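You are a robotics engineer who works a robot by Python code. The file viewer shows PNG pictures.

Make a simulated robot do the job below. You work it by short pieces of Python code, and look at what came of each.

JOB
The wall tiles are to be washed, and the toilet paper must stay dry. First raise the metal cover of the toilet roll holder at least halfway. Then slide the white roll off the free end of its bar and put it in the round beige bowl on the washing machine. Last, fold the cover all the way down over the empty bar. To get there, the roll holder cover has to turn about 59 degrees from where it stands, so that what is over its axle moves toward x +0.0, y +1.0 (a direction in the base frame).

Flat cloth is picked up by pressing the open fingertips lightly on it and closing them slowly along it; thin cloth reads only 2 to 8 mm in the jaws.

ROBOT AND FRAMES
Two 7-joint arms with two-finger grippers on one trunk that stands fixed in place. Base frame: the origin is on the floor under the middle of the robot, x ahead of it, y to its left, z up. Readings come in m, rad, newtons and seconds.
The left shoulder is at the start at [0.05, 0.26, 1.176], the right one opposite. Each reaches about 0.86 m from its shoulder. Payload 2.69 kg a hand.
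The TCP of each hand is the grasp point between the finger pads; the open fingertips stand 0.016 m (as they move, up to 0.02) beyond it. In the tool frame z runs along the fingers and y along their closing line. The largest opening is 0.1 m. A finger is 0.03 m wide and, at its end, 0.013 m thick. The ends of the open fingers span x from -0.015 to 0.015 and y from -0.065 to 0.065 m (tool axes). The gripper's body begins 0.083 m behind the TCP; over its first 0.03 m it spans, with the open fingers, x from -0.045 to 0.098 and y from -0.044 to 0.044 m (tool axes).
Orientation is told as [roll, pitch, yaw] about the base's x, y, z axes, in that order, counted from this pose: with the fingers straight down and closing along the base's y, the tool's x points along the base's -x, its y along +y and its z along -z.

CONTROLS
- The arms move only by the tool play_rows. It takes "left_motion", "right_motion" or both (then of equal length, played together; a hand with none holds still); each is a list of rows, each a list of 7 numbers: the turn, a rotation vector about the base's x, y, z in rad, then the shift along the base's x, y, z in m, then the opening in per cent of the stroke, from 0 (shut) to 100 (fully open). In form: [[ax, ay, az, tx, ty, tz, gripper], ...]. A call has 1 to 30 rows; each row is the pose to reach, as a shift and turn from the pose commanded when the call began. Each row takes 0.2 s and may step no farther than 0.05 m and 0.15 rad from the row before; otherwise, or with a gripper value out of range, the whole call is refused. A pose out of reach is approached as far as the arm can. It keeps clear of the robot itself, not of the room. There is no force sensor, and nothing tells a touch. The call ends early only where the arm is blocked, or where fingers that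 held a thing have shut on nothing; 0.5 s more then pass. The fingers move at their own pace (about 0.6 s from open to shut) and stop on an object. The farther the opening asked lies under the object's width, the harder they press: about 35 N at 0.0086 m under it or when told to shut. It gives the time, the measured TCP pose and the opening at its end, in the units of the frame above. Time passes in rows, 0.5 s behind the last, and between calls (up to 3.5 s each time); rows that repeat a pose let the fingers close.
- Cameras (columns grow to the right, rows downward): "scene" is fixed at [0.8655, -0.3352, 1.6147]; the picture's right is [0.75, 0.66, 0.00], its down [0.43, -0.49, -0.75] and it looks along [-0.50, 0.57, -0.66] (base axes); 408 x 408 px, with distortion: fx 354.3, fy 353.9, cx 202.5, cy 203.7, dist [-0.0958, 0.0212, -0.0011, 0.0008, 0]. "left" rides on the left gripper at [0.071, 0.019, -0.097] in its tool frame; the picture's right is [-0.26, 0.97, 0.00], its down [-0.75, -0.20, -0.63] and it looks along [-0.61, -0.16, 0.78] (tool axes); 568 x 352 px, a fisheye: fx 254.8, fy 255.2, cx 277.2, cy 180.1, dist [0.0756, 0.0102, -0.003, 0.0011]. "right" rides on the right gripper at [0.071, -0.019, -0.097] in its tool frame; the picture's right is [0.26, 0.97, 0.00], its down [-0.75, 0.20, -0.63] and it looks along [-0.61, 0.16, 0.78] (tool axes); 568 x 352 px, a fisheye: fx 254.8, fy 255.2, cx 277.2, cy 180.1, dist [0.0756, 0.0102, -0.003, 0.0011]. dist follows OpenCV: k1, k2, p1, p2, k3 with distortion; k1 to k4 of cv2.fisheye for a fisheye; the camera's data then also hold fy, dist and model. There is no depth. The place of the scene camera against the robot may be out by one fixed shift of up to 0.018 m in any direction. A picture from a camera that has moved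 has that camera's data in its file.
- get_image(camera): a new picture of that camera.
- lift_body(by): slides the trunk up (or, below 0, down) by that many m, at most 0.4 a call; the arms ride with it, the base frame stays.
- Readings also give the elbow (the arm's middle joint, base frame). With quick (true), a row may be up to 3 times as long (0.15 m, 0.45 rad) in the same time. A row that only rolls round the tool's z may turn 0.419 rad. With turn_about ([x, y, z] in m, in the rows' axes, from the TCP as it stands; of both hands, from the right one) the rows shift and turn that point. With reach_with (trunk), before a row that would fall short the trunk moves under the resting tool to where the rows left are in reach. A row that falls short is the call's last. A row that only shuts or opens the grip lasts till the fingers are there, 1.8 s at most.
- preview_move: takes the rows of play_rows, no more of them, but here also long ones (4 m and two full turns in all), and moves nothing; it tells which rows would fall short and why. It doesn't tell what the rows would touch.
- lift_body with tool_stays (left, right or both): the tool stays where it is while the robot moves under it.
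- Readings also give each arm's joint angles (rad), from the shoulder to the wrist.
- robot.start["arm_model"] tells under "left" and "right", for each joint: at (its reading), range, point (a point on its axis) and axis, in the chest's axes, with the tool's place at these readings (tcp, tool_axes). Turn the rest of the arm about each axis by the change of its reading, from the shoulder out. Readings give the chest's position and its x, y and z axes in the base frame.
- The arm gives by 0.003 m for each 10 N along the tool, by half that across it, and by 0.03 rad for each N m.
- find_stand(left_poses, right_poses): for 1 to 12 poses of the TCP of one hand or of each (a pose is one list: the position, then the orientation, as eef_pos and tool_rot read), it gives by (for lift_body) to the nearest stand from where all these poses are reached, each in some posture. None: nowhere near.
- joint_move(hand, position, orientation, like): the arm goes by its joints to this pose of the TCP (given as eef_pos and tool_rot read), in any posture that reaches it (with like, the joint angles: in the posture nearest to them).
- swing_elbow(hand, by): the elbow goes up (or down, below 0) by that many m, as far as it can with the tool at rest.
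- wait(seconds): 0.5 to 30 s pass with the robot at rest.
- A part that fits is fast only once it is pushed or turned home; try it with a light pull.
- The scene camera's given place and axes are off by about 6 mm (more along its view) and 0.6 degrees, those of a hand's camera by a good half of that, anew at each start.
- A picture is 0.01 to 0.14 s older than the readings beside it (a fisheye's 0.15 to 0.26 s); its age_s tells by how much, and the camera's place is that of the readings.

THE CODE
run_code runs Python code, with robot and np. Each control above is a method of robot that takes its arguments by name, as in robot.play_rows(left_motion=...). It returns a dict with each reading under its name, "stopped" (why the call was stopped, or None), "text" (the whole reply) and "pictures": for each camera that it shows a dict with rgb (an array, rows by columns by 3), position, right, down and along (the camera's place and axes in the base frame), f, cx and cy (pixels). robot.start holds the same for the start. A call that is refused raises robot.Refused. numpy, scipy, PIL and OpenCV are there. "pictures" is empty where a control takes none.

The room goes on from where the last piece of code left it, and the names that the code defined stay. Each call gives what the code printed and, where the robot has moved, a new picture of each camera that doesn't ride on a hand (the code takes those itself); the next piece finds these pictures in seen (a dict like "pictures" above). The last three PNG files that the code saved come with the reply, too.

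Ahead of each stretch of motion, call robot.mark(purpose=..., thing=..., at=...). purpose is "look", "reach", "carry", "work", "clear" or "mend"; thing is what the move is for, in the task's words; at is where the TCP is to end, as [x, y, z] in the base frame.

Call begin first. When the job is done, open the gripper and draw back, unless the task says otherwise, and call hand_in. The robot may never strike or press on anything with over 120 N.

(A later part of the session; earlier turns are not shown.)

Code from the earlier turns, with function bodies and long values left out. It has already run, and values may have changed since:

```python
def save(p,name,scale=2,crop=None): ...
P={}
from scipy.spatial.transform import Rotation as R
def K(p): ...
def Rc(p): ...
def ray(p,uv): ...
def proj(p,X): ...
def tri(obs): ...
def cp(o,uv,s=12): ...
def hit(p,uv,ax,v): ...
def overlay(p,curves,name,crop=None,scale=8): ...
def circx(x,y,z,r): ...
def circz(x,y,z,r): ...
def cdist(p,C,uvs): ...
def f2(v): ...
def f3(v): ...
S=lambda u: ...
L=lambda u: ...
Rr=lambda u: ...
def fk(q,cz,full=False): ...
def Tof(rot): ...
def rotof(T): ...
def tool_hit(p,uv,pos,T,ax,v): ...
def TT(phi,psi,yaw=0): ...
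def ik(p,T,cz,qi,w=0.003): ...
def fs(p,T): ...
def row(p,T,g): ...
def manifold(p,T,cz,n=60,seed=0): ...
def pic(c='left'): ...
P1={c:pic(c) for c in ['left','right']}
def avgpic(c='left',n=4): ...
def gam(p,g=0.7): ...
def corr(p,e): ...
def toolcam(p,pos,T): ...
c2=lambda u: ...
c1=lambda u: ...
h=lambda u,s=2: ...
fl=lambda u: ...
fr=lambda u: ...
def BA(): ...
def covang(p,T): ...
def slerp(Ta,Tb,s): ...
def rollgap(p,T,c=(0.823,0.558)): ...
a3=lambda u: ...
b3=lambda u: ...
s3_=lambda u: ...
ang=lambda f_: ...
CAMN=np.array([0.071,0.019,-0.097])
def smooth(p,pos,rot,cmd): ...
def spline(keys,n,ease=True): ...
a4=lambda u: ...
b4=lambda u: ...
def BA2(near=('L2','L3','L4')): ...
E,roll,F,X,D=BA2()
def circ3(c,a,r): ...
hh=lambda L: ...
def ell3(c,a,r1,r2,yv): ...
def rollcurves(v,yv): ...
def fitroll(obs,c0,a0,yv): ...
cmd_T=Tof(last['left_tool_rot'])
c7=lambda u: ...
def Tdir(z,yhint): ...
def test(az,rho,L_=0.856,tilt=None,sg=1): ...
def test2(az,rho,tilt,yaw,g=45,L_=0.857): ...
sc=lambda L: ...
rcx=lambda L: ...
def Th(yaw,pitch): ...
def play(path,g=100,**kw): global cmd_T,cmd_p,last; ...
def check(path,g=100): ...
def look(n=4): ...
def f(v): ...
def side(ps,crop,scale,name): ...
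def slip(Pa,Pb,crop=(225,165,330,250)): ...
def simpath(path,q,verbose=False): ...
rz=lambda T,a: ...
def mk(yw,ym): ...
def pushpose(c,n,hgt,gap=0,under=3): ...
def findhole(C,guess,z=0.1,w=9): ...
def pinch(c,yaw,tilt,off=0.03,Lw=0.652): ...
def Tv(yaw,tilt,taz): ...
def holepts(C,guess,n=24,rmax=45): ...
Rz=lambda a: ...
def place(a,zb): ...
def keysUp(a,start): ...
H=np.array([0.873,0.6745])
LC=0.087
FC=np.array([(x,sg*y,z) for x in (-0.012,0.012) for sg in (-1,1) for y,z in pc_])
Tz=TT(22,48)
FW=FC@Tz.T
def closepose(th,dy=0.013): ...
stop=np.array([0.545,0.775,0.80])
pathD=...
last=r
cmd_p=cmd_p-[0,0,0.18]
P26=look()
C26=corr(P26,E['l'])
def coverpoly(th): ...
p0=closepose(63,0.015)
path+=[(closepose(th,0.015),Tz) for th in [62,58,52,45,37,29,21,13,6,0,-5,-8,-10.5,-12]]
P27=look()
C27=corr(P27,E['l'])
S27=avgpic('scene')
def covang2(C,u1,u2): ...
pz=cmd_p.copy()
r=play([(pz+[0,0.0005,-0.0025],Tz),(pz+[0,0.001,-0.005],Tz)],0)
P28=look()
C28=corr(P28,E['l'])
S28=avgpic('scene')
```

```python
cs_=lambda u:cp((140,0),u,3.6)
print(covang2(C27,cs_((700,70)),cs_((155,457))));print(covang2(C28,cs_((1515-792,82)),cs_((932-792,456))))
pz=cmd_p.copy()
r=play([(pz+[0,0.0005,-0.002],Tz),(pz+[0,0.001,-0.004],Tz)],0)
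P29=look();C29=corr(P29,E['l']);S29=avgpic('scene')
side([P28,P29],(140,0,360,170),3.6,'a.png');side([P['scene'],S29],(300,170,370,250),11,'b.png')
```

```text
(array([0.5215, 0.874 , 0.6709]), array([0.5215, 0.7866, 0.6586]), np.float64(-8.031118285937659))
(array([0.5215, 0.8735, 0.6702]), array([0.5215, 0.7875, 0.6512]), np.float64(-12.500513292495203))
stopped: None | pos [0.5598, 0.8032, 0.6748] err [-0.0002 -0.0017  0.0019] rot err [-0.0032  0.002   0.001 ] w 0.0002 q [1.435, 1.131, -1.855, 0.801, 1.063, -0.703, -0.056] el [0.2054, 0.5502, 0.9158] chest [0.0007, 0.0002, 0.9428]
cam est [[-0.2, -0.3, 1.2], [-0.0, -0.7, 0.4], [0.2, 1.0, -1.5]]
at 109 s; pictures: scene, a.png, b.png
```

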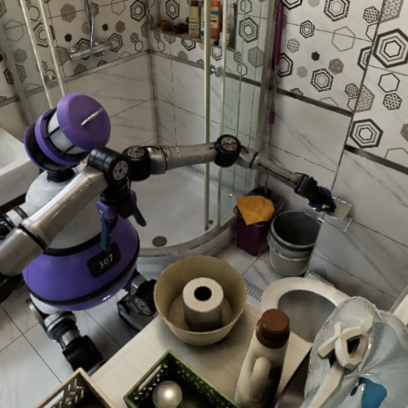

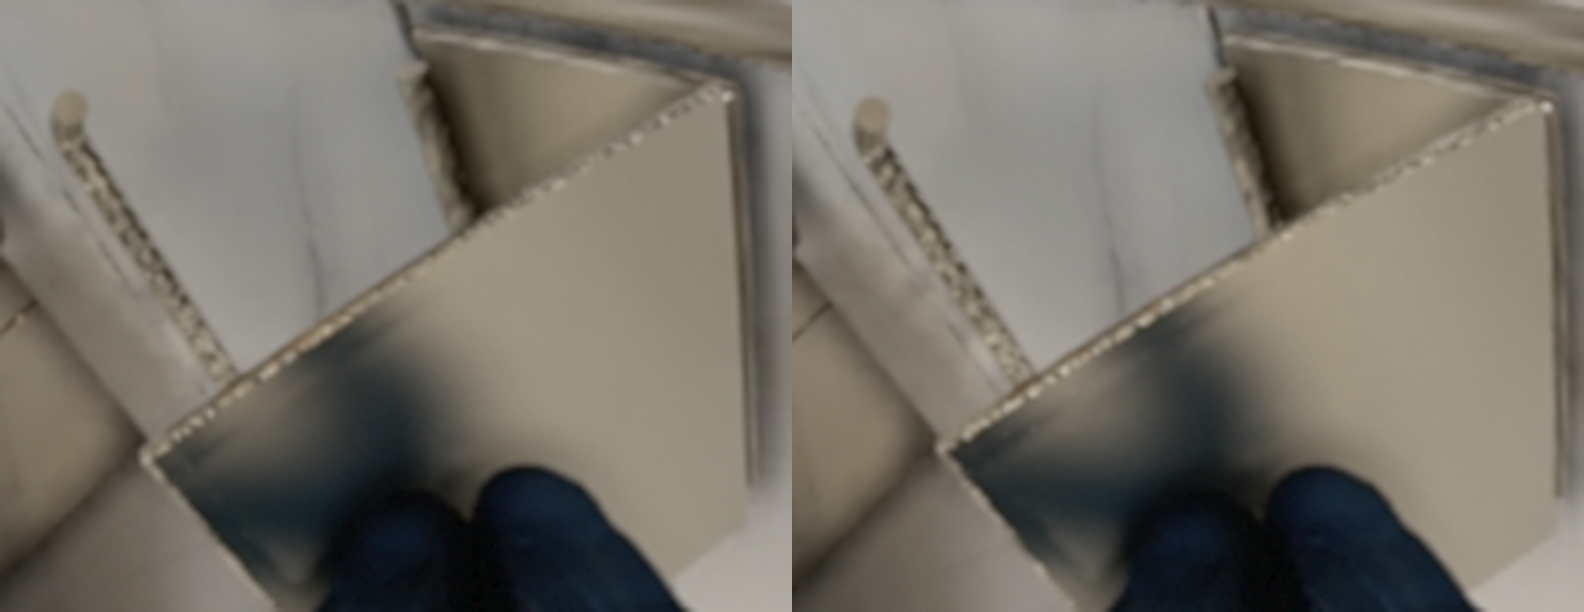

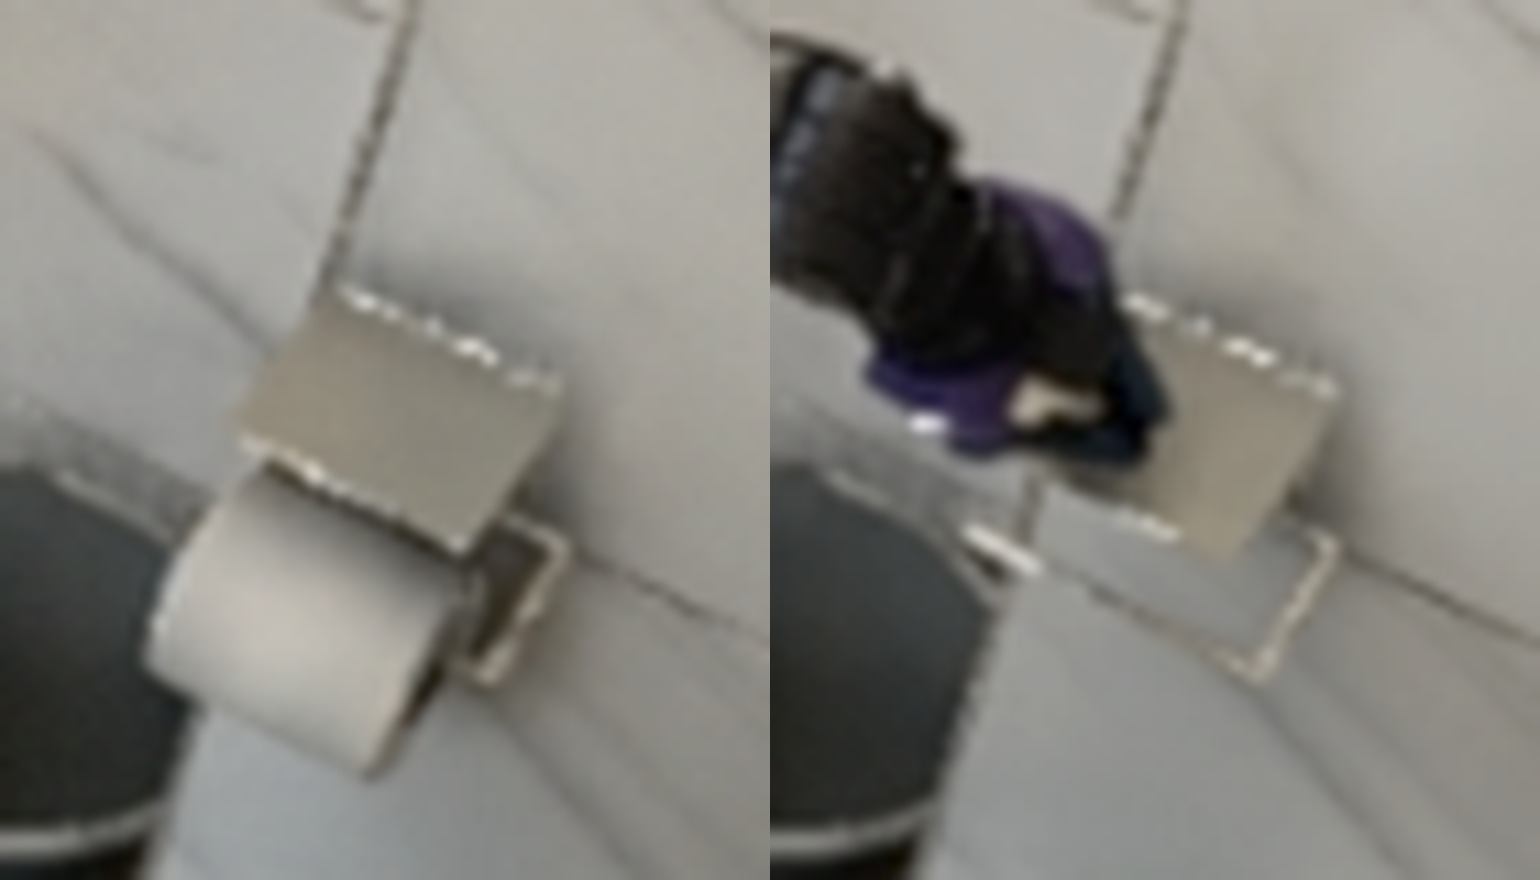

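```python
print(covang2(C29,cs_((1540-792,93)),cs_((937-792,447))))
pz=cmd_p.copy()
robot.mark(purpose="clear",thing="metal cover of the toilet roll holder",at=(pz+[0,-0.002,0.016]).tolist())
r=play([(pz+[0,-0.001,0.004],Tz),(pz+[0,-0.002,0.01],Tz),(pz+[0,-0.002,0.016],Tz)],0)
P30=look();C30=corr(P30,E['l']);S30=avgpic('scene')
side([P29,P30],(140,0,360,170),3.6,'a.png');side([P['scene'],S30],(300,170,370,250),11,'b.png')
```

```text
(array([0.5215, 0.8727, 0.6715]), array([0.5215, 0.7893, 0.6474]), np.float64(-16.12343340139856))
stopped: None | pos [0.5608, 0.801, 0.69] err [ 0.0008 -0.0019  0.0011] rot err [-0.0032  0.002   0.001 ] w 0.0002 q [1.47, 1.154, -1.845, 0.843, 1.044, -0.744, -0.059] el [0.1996, 0.5551, 0.9193] chest [0.0006, 0.0002, 0.9428]
cam est [[-0.6, -0.9, 0.7], [0.7, -0.5, 0.2], [-0.1, 1.4, -0.9]]
at 110 s; pictures: scene, a.png, b.png
```

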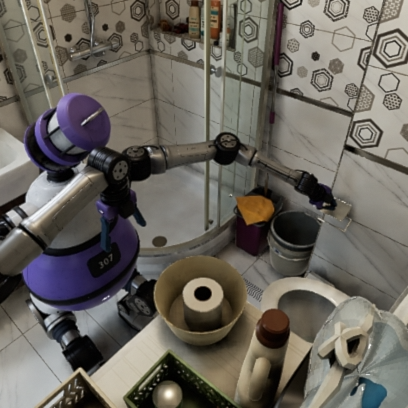

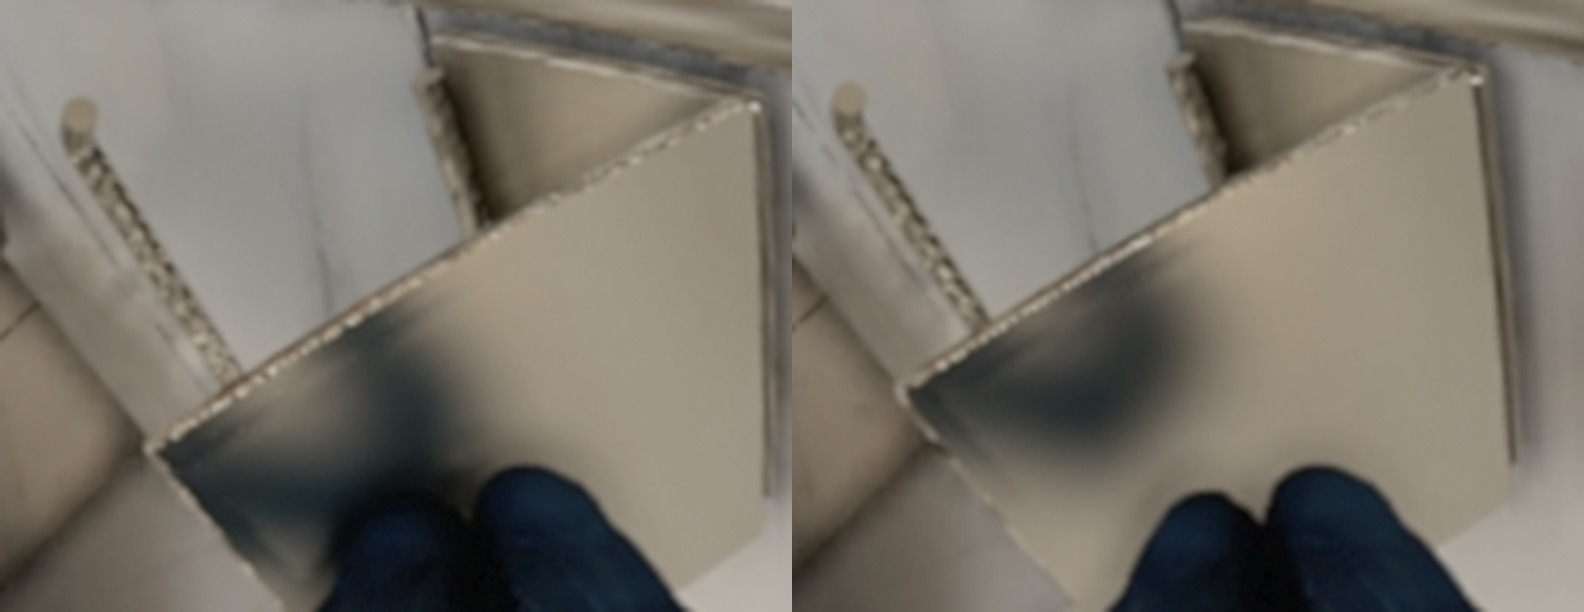

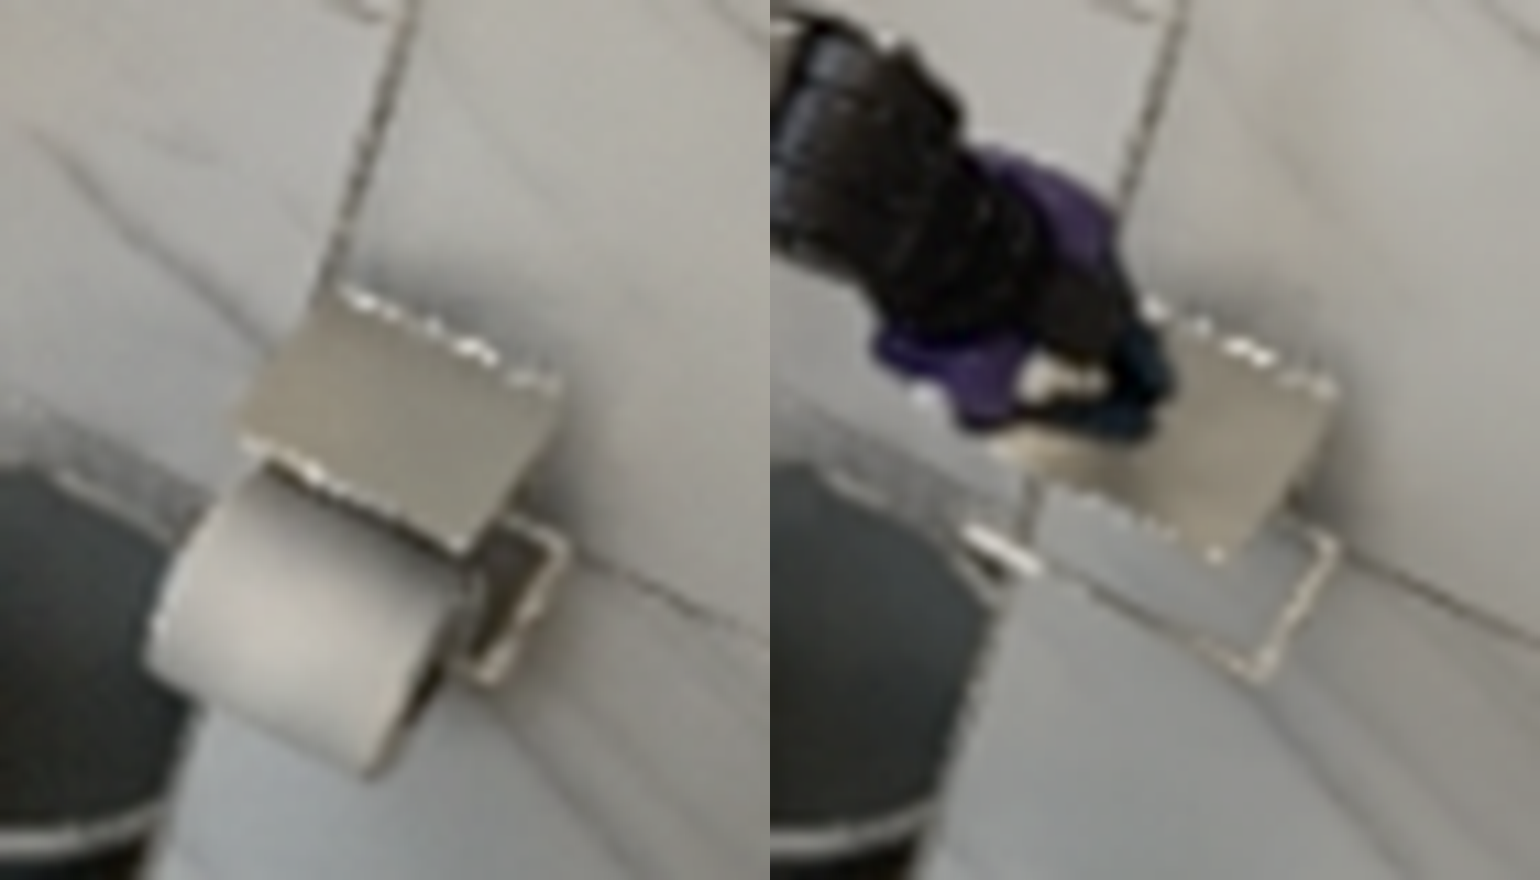

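```python
print(covang2(C30,cs_((1468-792,66)),cs_((897-792,387))))
def closepose2(th,rad=0.072):
    t=np.radians(th);d=np.array([-np.cos(t),np.sin(t)]);n=np.array([np.sin(t),np.cos(t)])
    s_=FW[:,1:]@n;c=(Tz@[0.012,-0.007,0.0085])[1:]
    return np.r_[0.56,H+d*(rad-c@d)+n*(0.001-s_.min())],np.r_[0,n]
print(closepose2(-19)[0],pz)
log=[]
def step(ths):
    r=play([(closepose2(t)[0],Tz) for t in ths],0);p=avgpic('left',2);n=closepose2(ths[-1])[1]
    Tm=Tof(r['left_tool_rot']);e=((np.array(r['left_eef_pos'])+p['position']-Tm@CAMN)/2-cmd_p)@n
    re=np.linalg.norm(R.from_matrix(Tm@Tz.T).as_rotvec()-[-0.0032,0.002,0.001]);log.append((ths[-1],e,re,p));print('  ->',ths[-1],'lag',round(e,4),'turn',round(re,4))
    return r['stopped'] is not None or e>0.0042 or re>0.007
robot.mark(purpose="work",thing="fold the cover all the way down",at=closepose2(-34)[0].tolist())
for ths in [[-13,-19,-22,-24],[-27,-29],[-32,-34]]:
    if step(ths):break
side([l[3] for l in log[-2:]],(140,0,400,170),3,'a.png');side([P['scene'],avgpic('scene')],(300,170,370,250),11,'b.png')
```

```text
(array([0.5215, 0.8721, 0.6744]), array([0.5215, 0.7897, 0.6484]), np.float64(-17.513598258017666))
[0.56   0.7993 0.6723] [0.56   0.8049 0.6729]
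stopped: None | pos [0.5588, 0.798, 0.6692] err [-0.0012 -0.0029  0.0029] rot err [-0.0016  0.0005  0.0005] w 0.0002 q [1.421, 1.138, -1.845, 0.826, 1.031, -0.707, -0.019] el [0.2015, 0.551, 0.9125] chest [0.0004, -0.0001, 0.9429]
  -> -24 lag 0.0037 turn 0.0022
stopped: None | pos [0.559, 0.7981, 0.6688] err [-0.001  -0.005   0.0084] rot err [-0.0016  0.0005  0.0035] w 0.0002 q [1.412, 1.129, -1.841, 0.812, 1.038, -0.702, -0.024] el [0.2063, 0.55, 0.9151] chest [-0.0007, -0.0015, 0.9431]
  -> -29 lag 0.0096 turn 0.0033
at 112 s; pictures: scene, a.png, b.png
```

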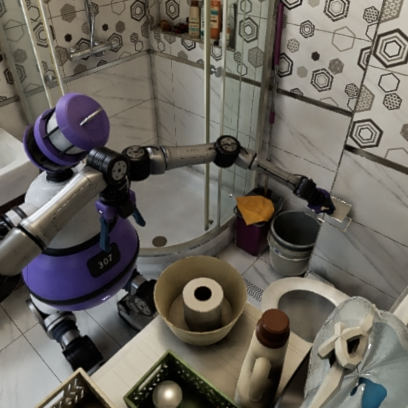

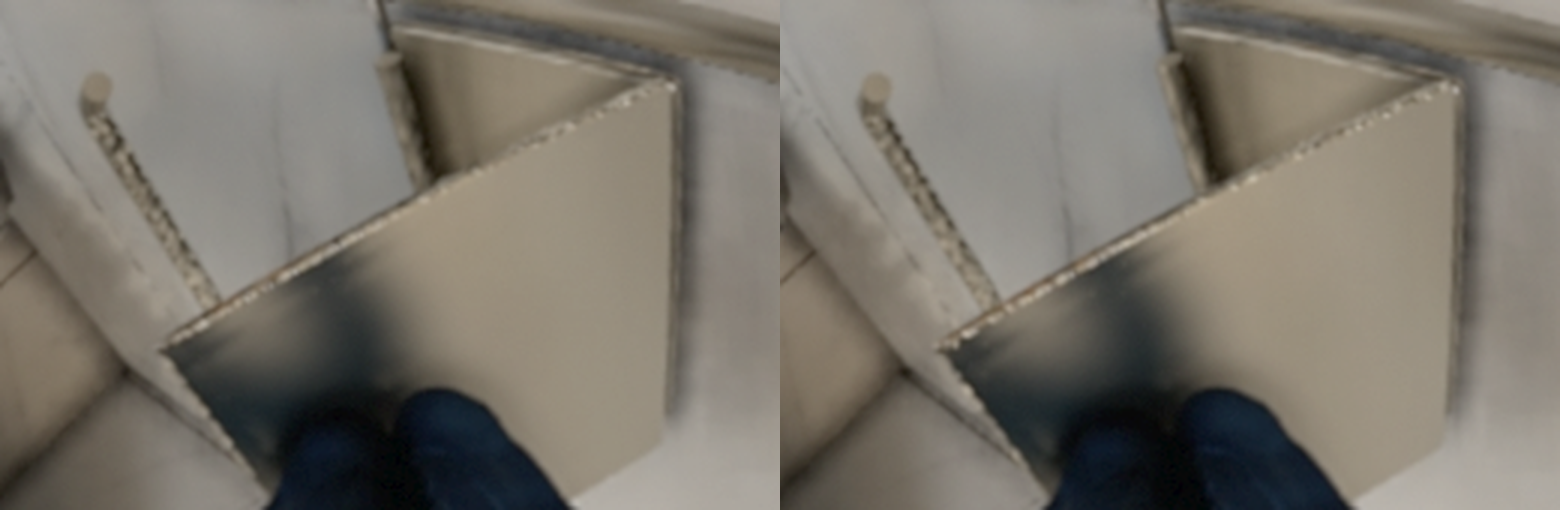

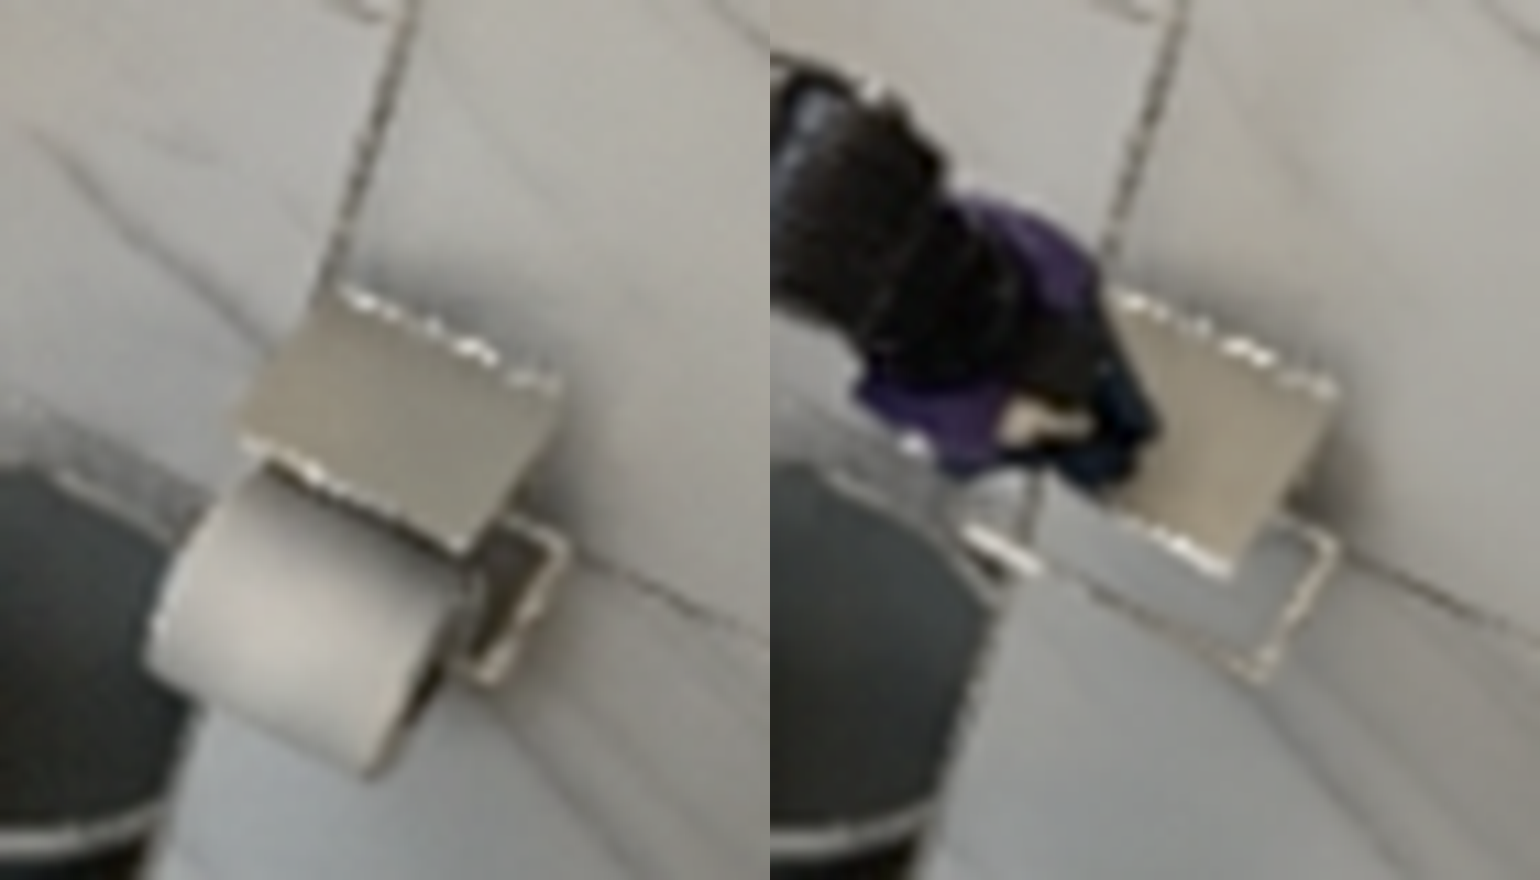

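```python
a_=np.array(last['left_eef_pos']);endp=np.array([0.50,0.67,0.77])
path=spline([(cmd_p,cmd_T),(a_+[-0.003,-0.015,0.025],Tz),(a_+[-0.03,-0.07,0.07],Tz),(endp,Tz)],10)
assert check(path,50)
robot.mark(purpose="clear",thing="metal cover of the toilet roll holder",at=endp.tolist())
r=play(path,[0,0,0,0,20,45,70,100,100,100])
P31=look();C31=corr(P31,E['l']);S31=avgpic('scene');R31=avgpic('right')
overlay(gam(C31),[(coverpoly(-22),'red')],'a.png',None,2);side([P['scene'],S31],(100,160,408,408),2.6,'b.png');side([P1['right'],R31],(0,0,568,352),1.45,'c.png')
```

```text
every row is in reach
stopped: None | pos [0.4995, 0.6668, 0.772] err [-0.0005 -0.0032  0.002 ] rot err [-0.0001  0.0022 -0.0022] w 0.0998 q [1.628, 1.459, -1.721, 1.665, 0.771, -1.262, 0.222] el [0.1071, 0.5867, 0.9419] chest [-0.0004, 0.0002, 0.9414]
cam est [[-0.8, -0.2, 1.8], [0.2, -1.5, 0.1], [0.7, 1.7, -1.9]]
at 114 s; pictures: scene, a.png, b.png, c.png
```

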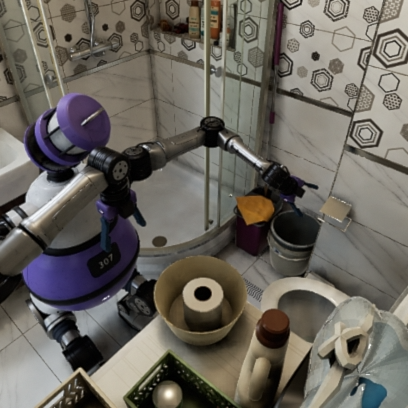

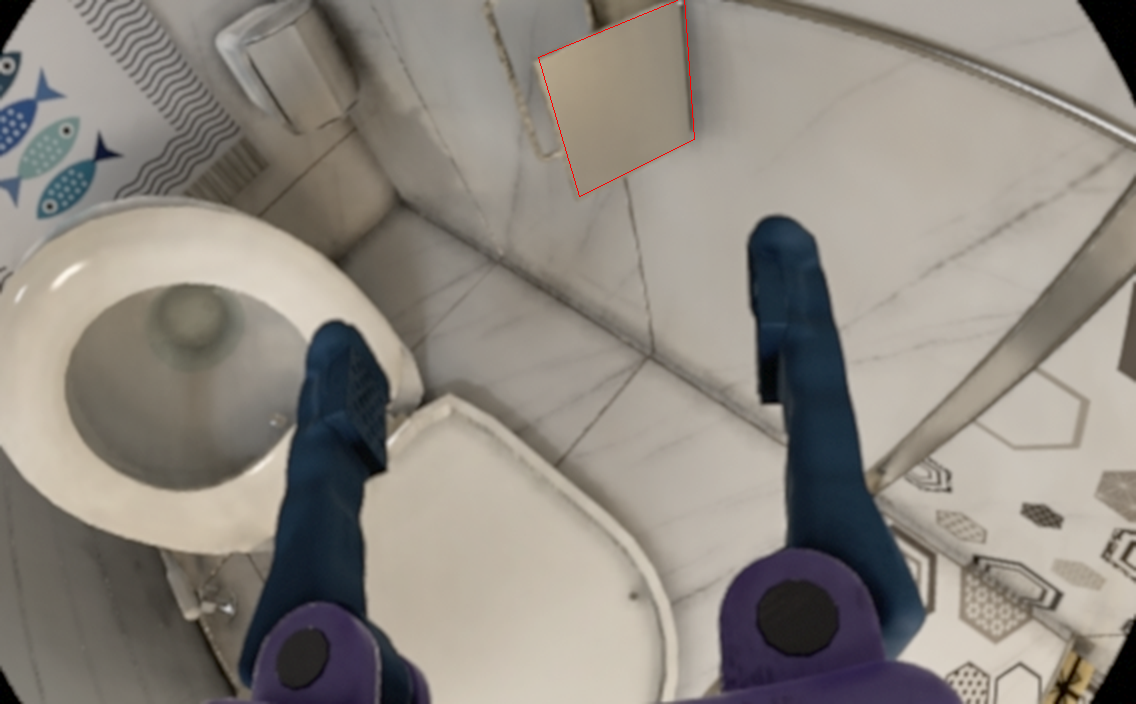

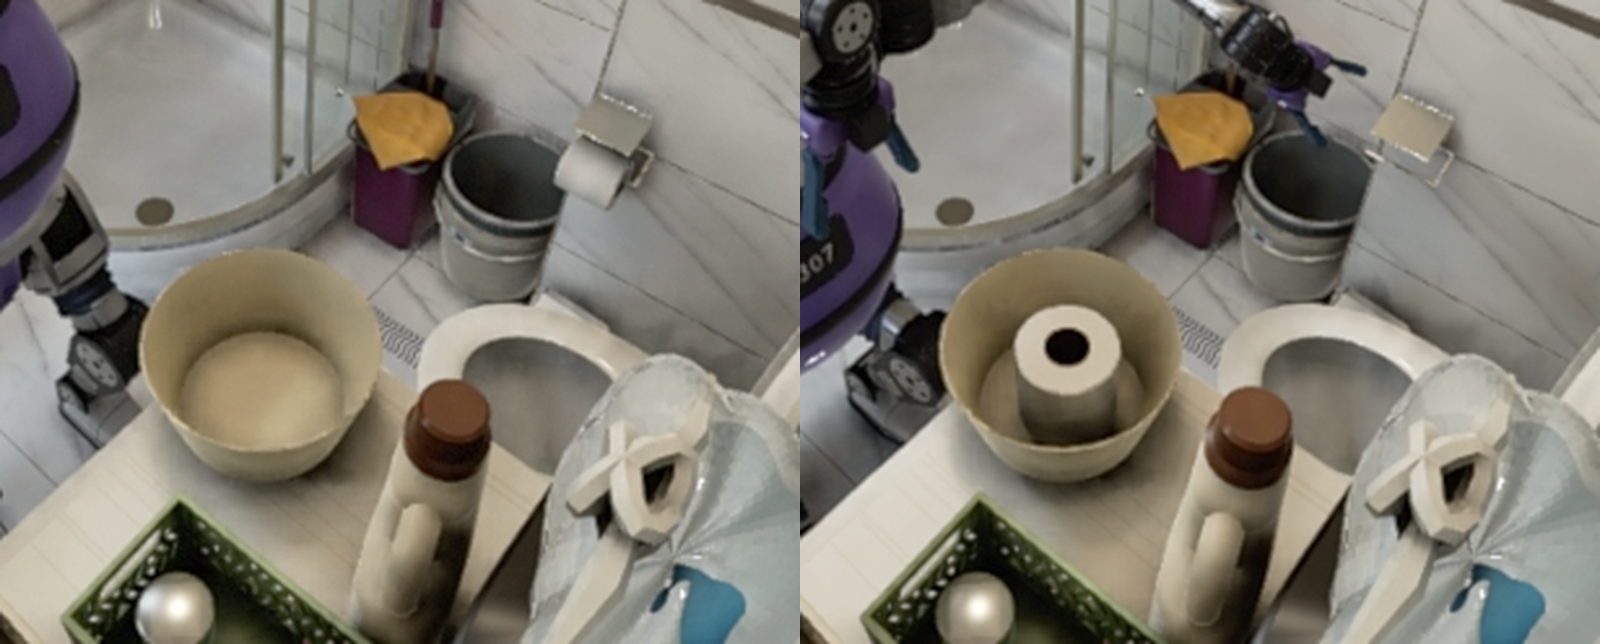

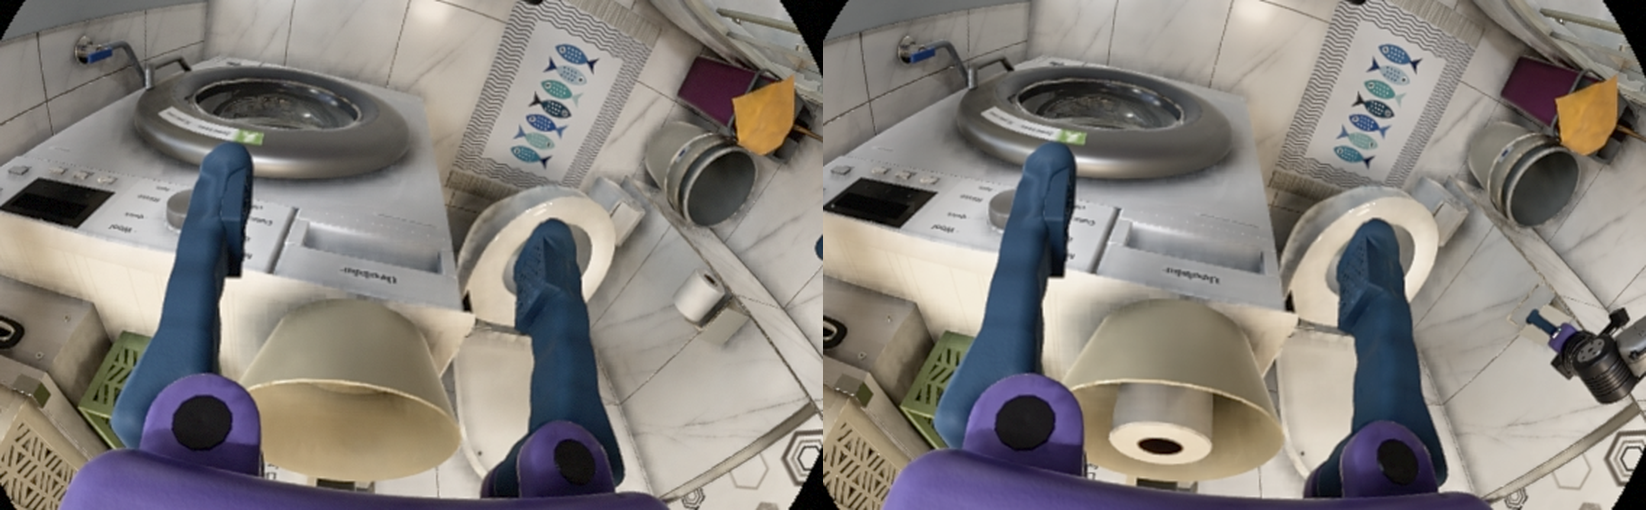

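Request:
hand_in()

```text
Handed in.
```

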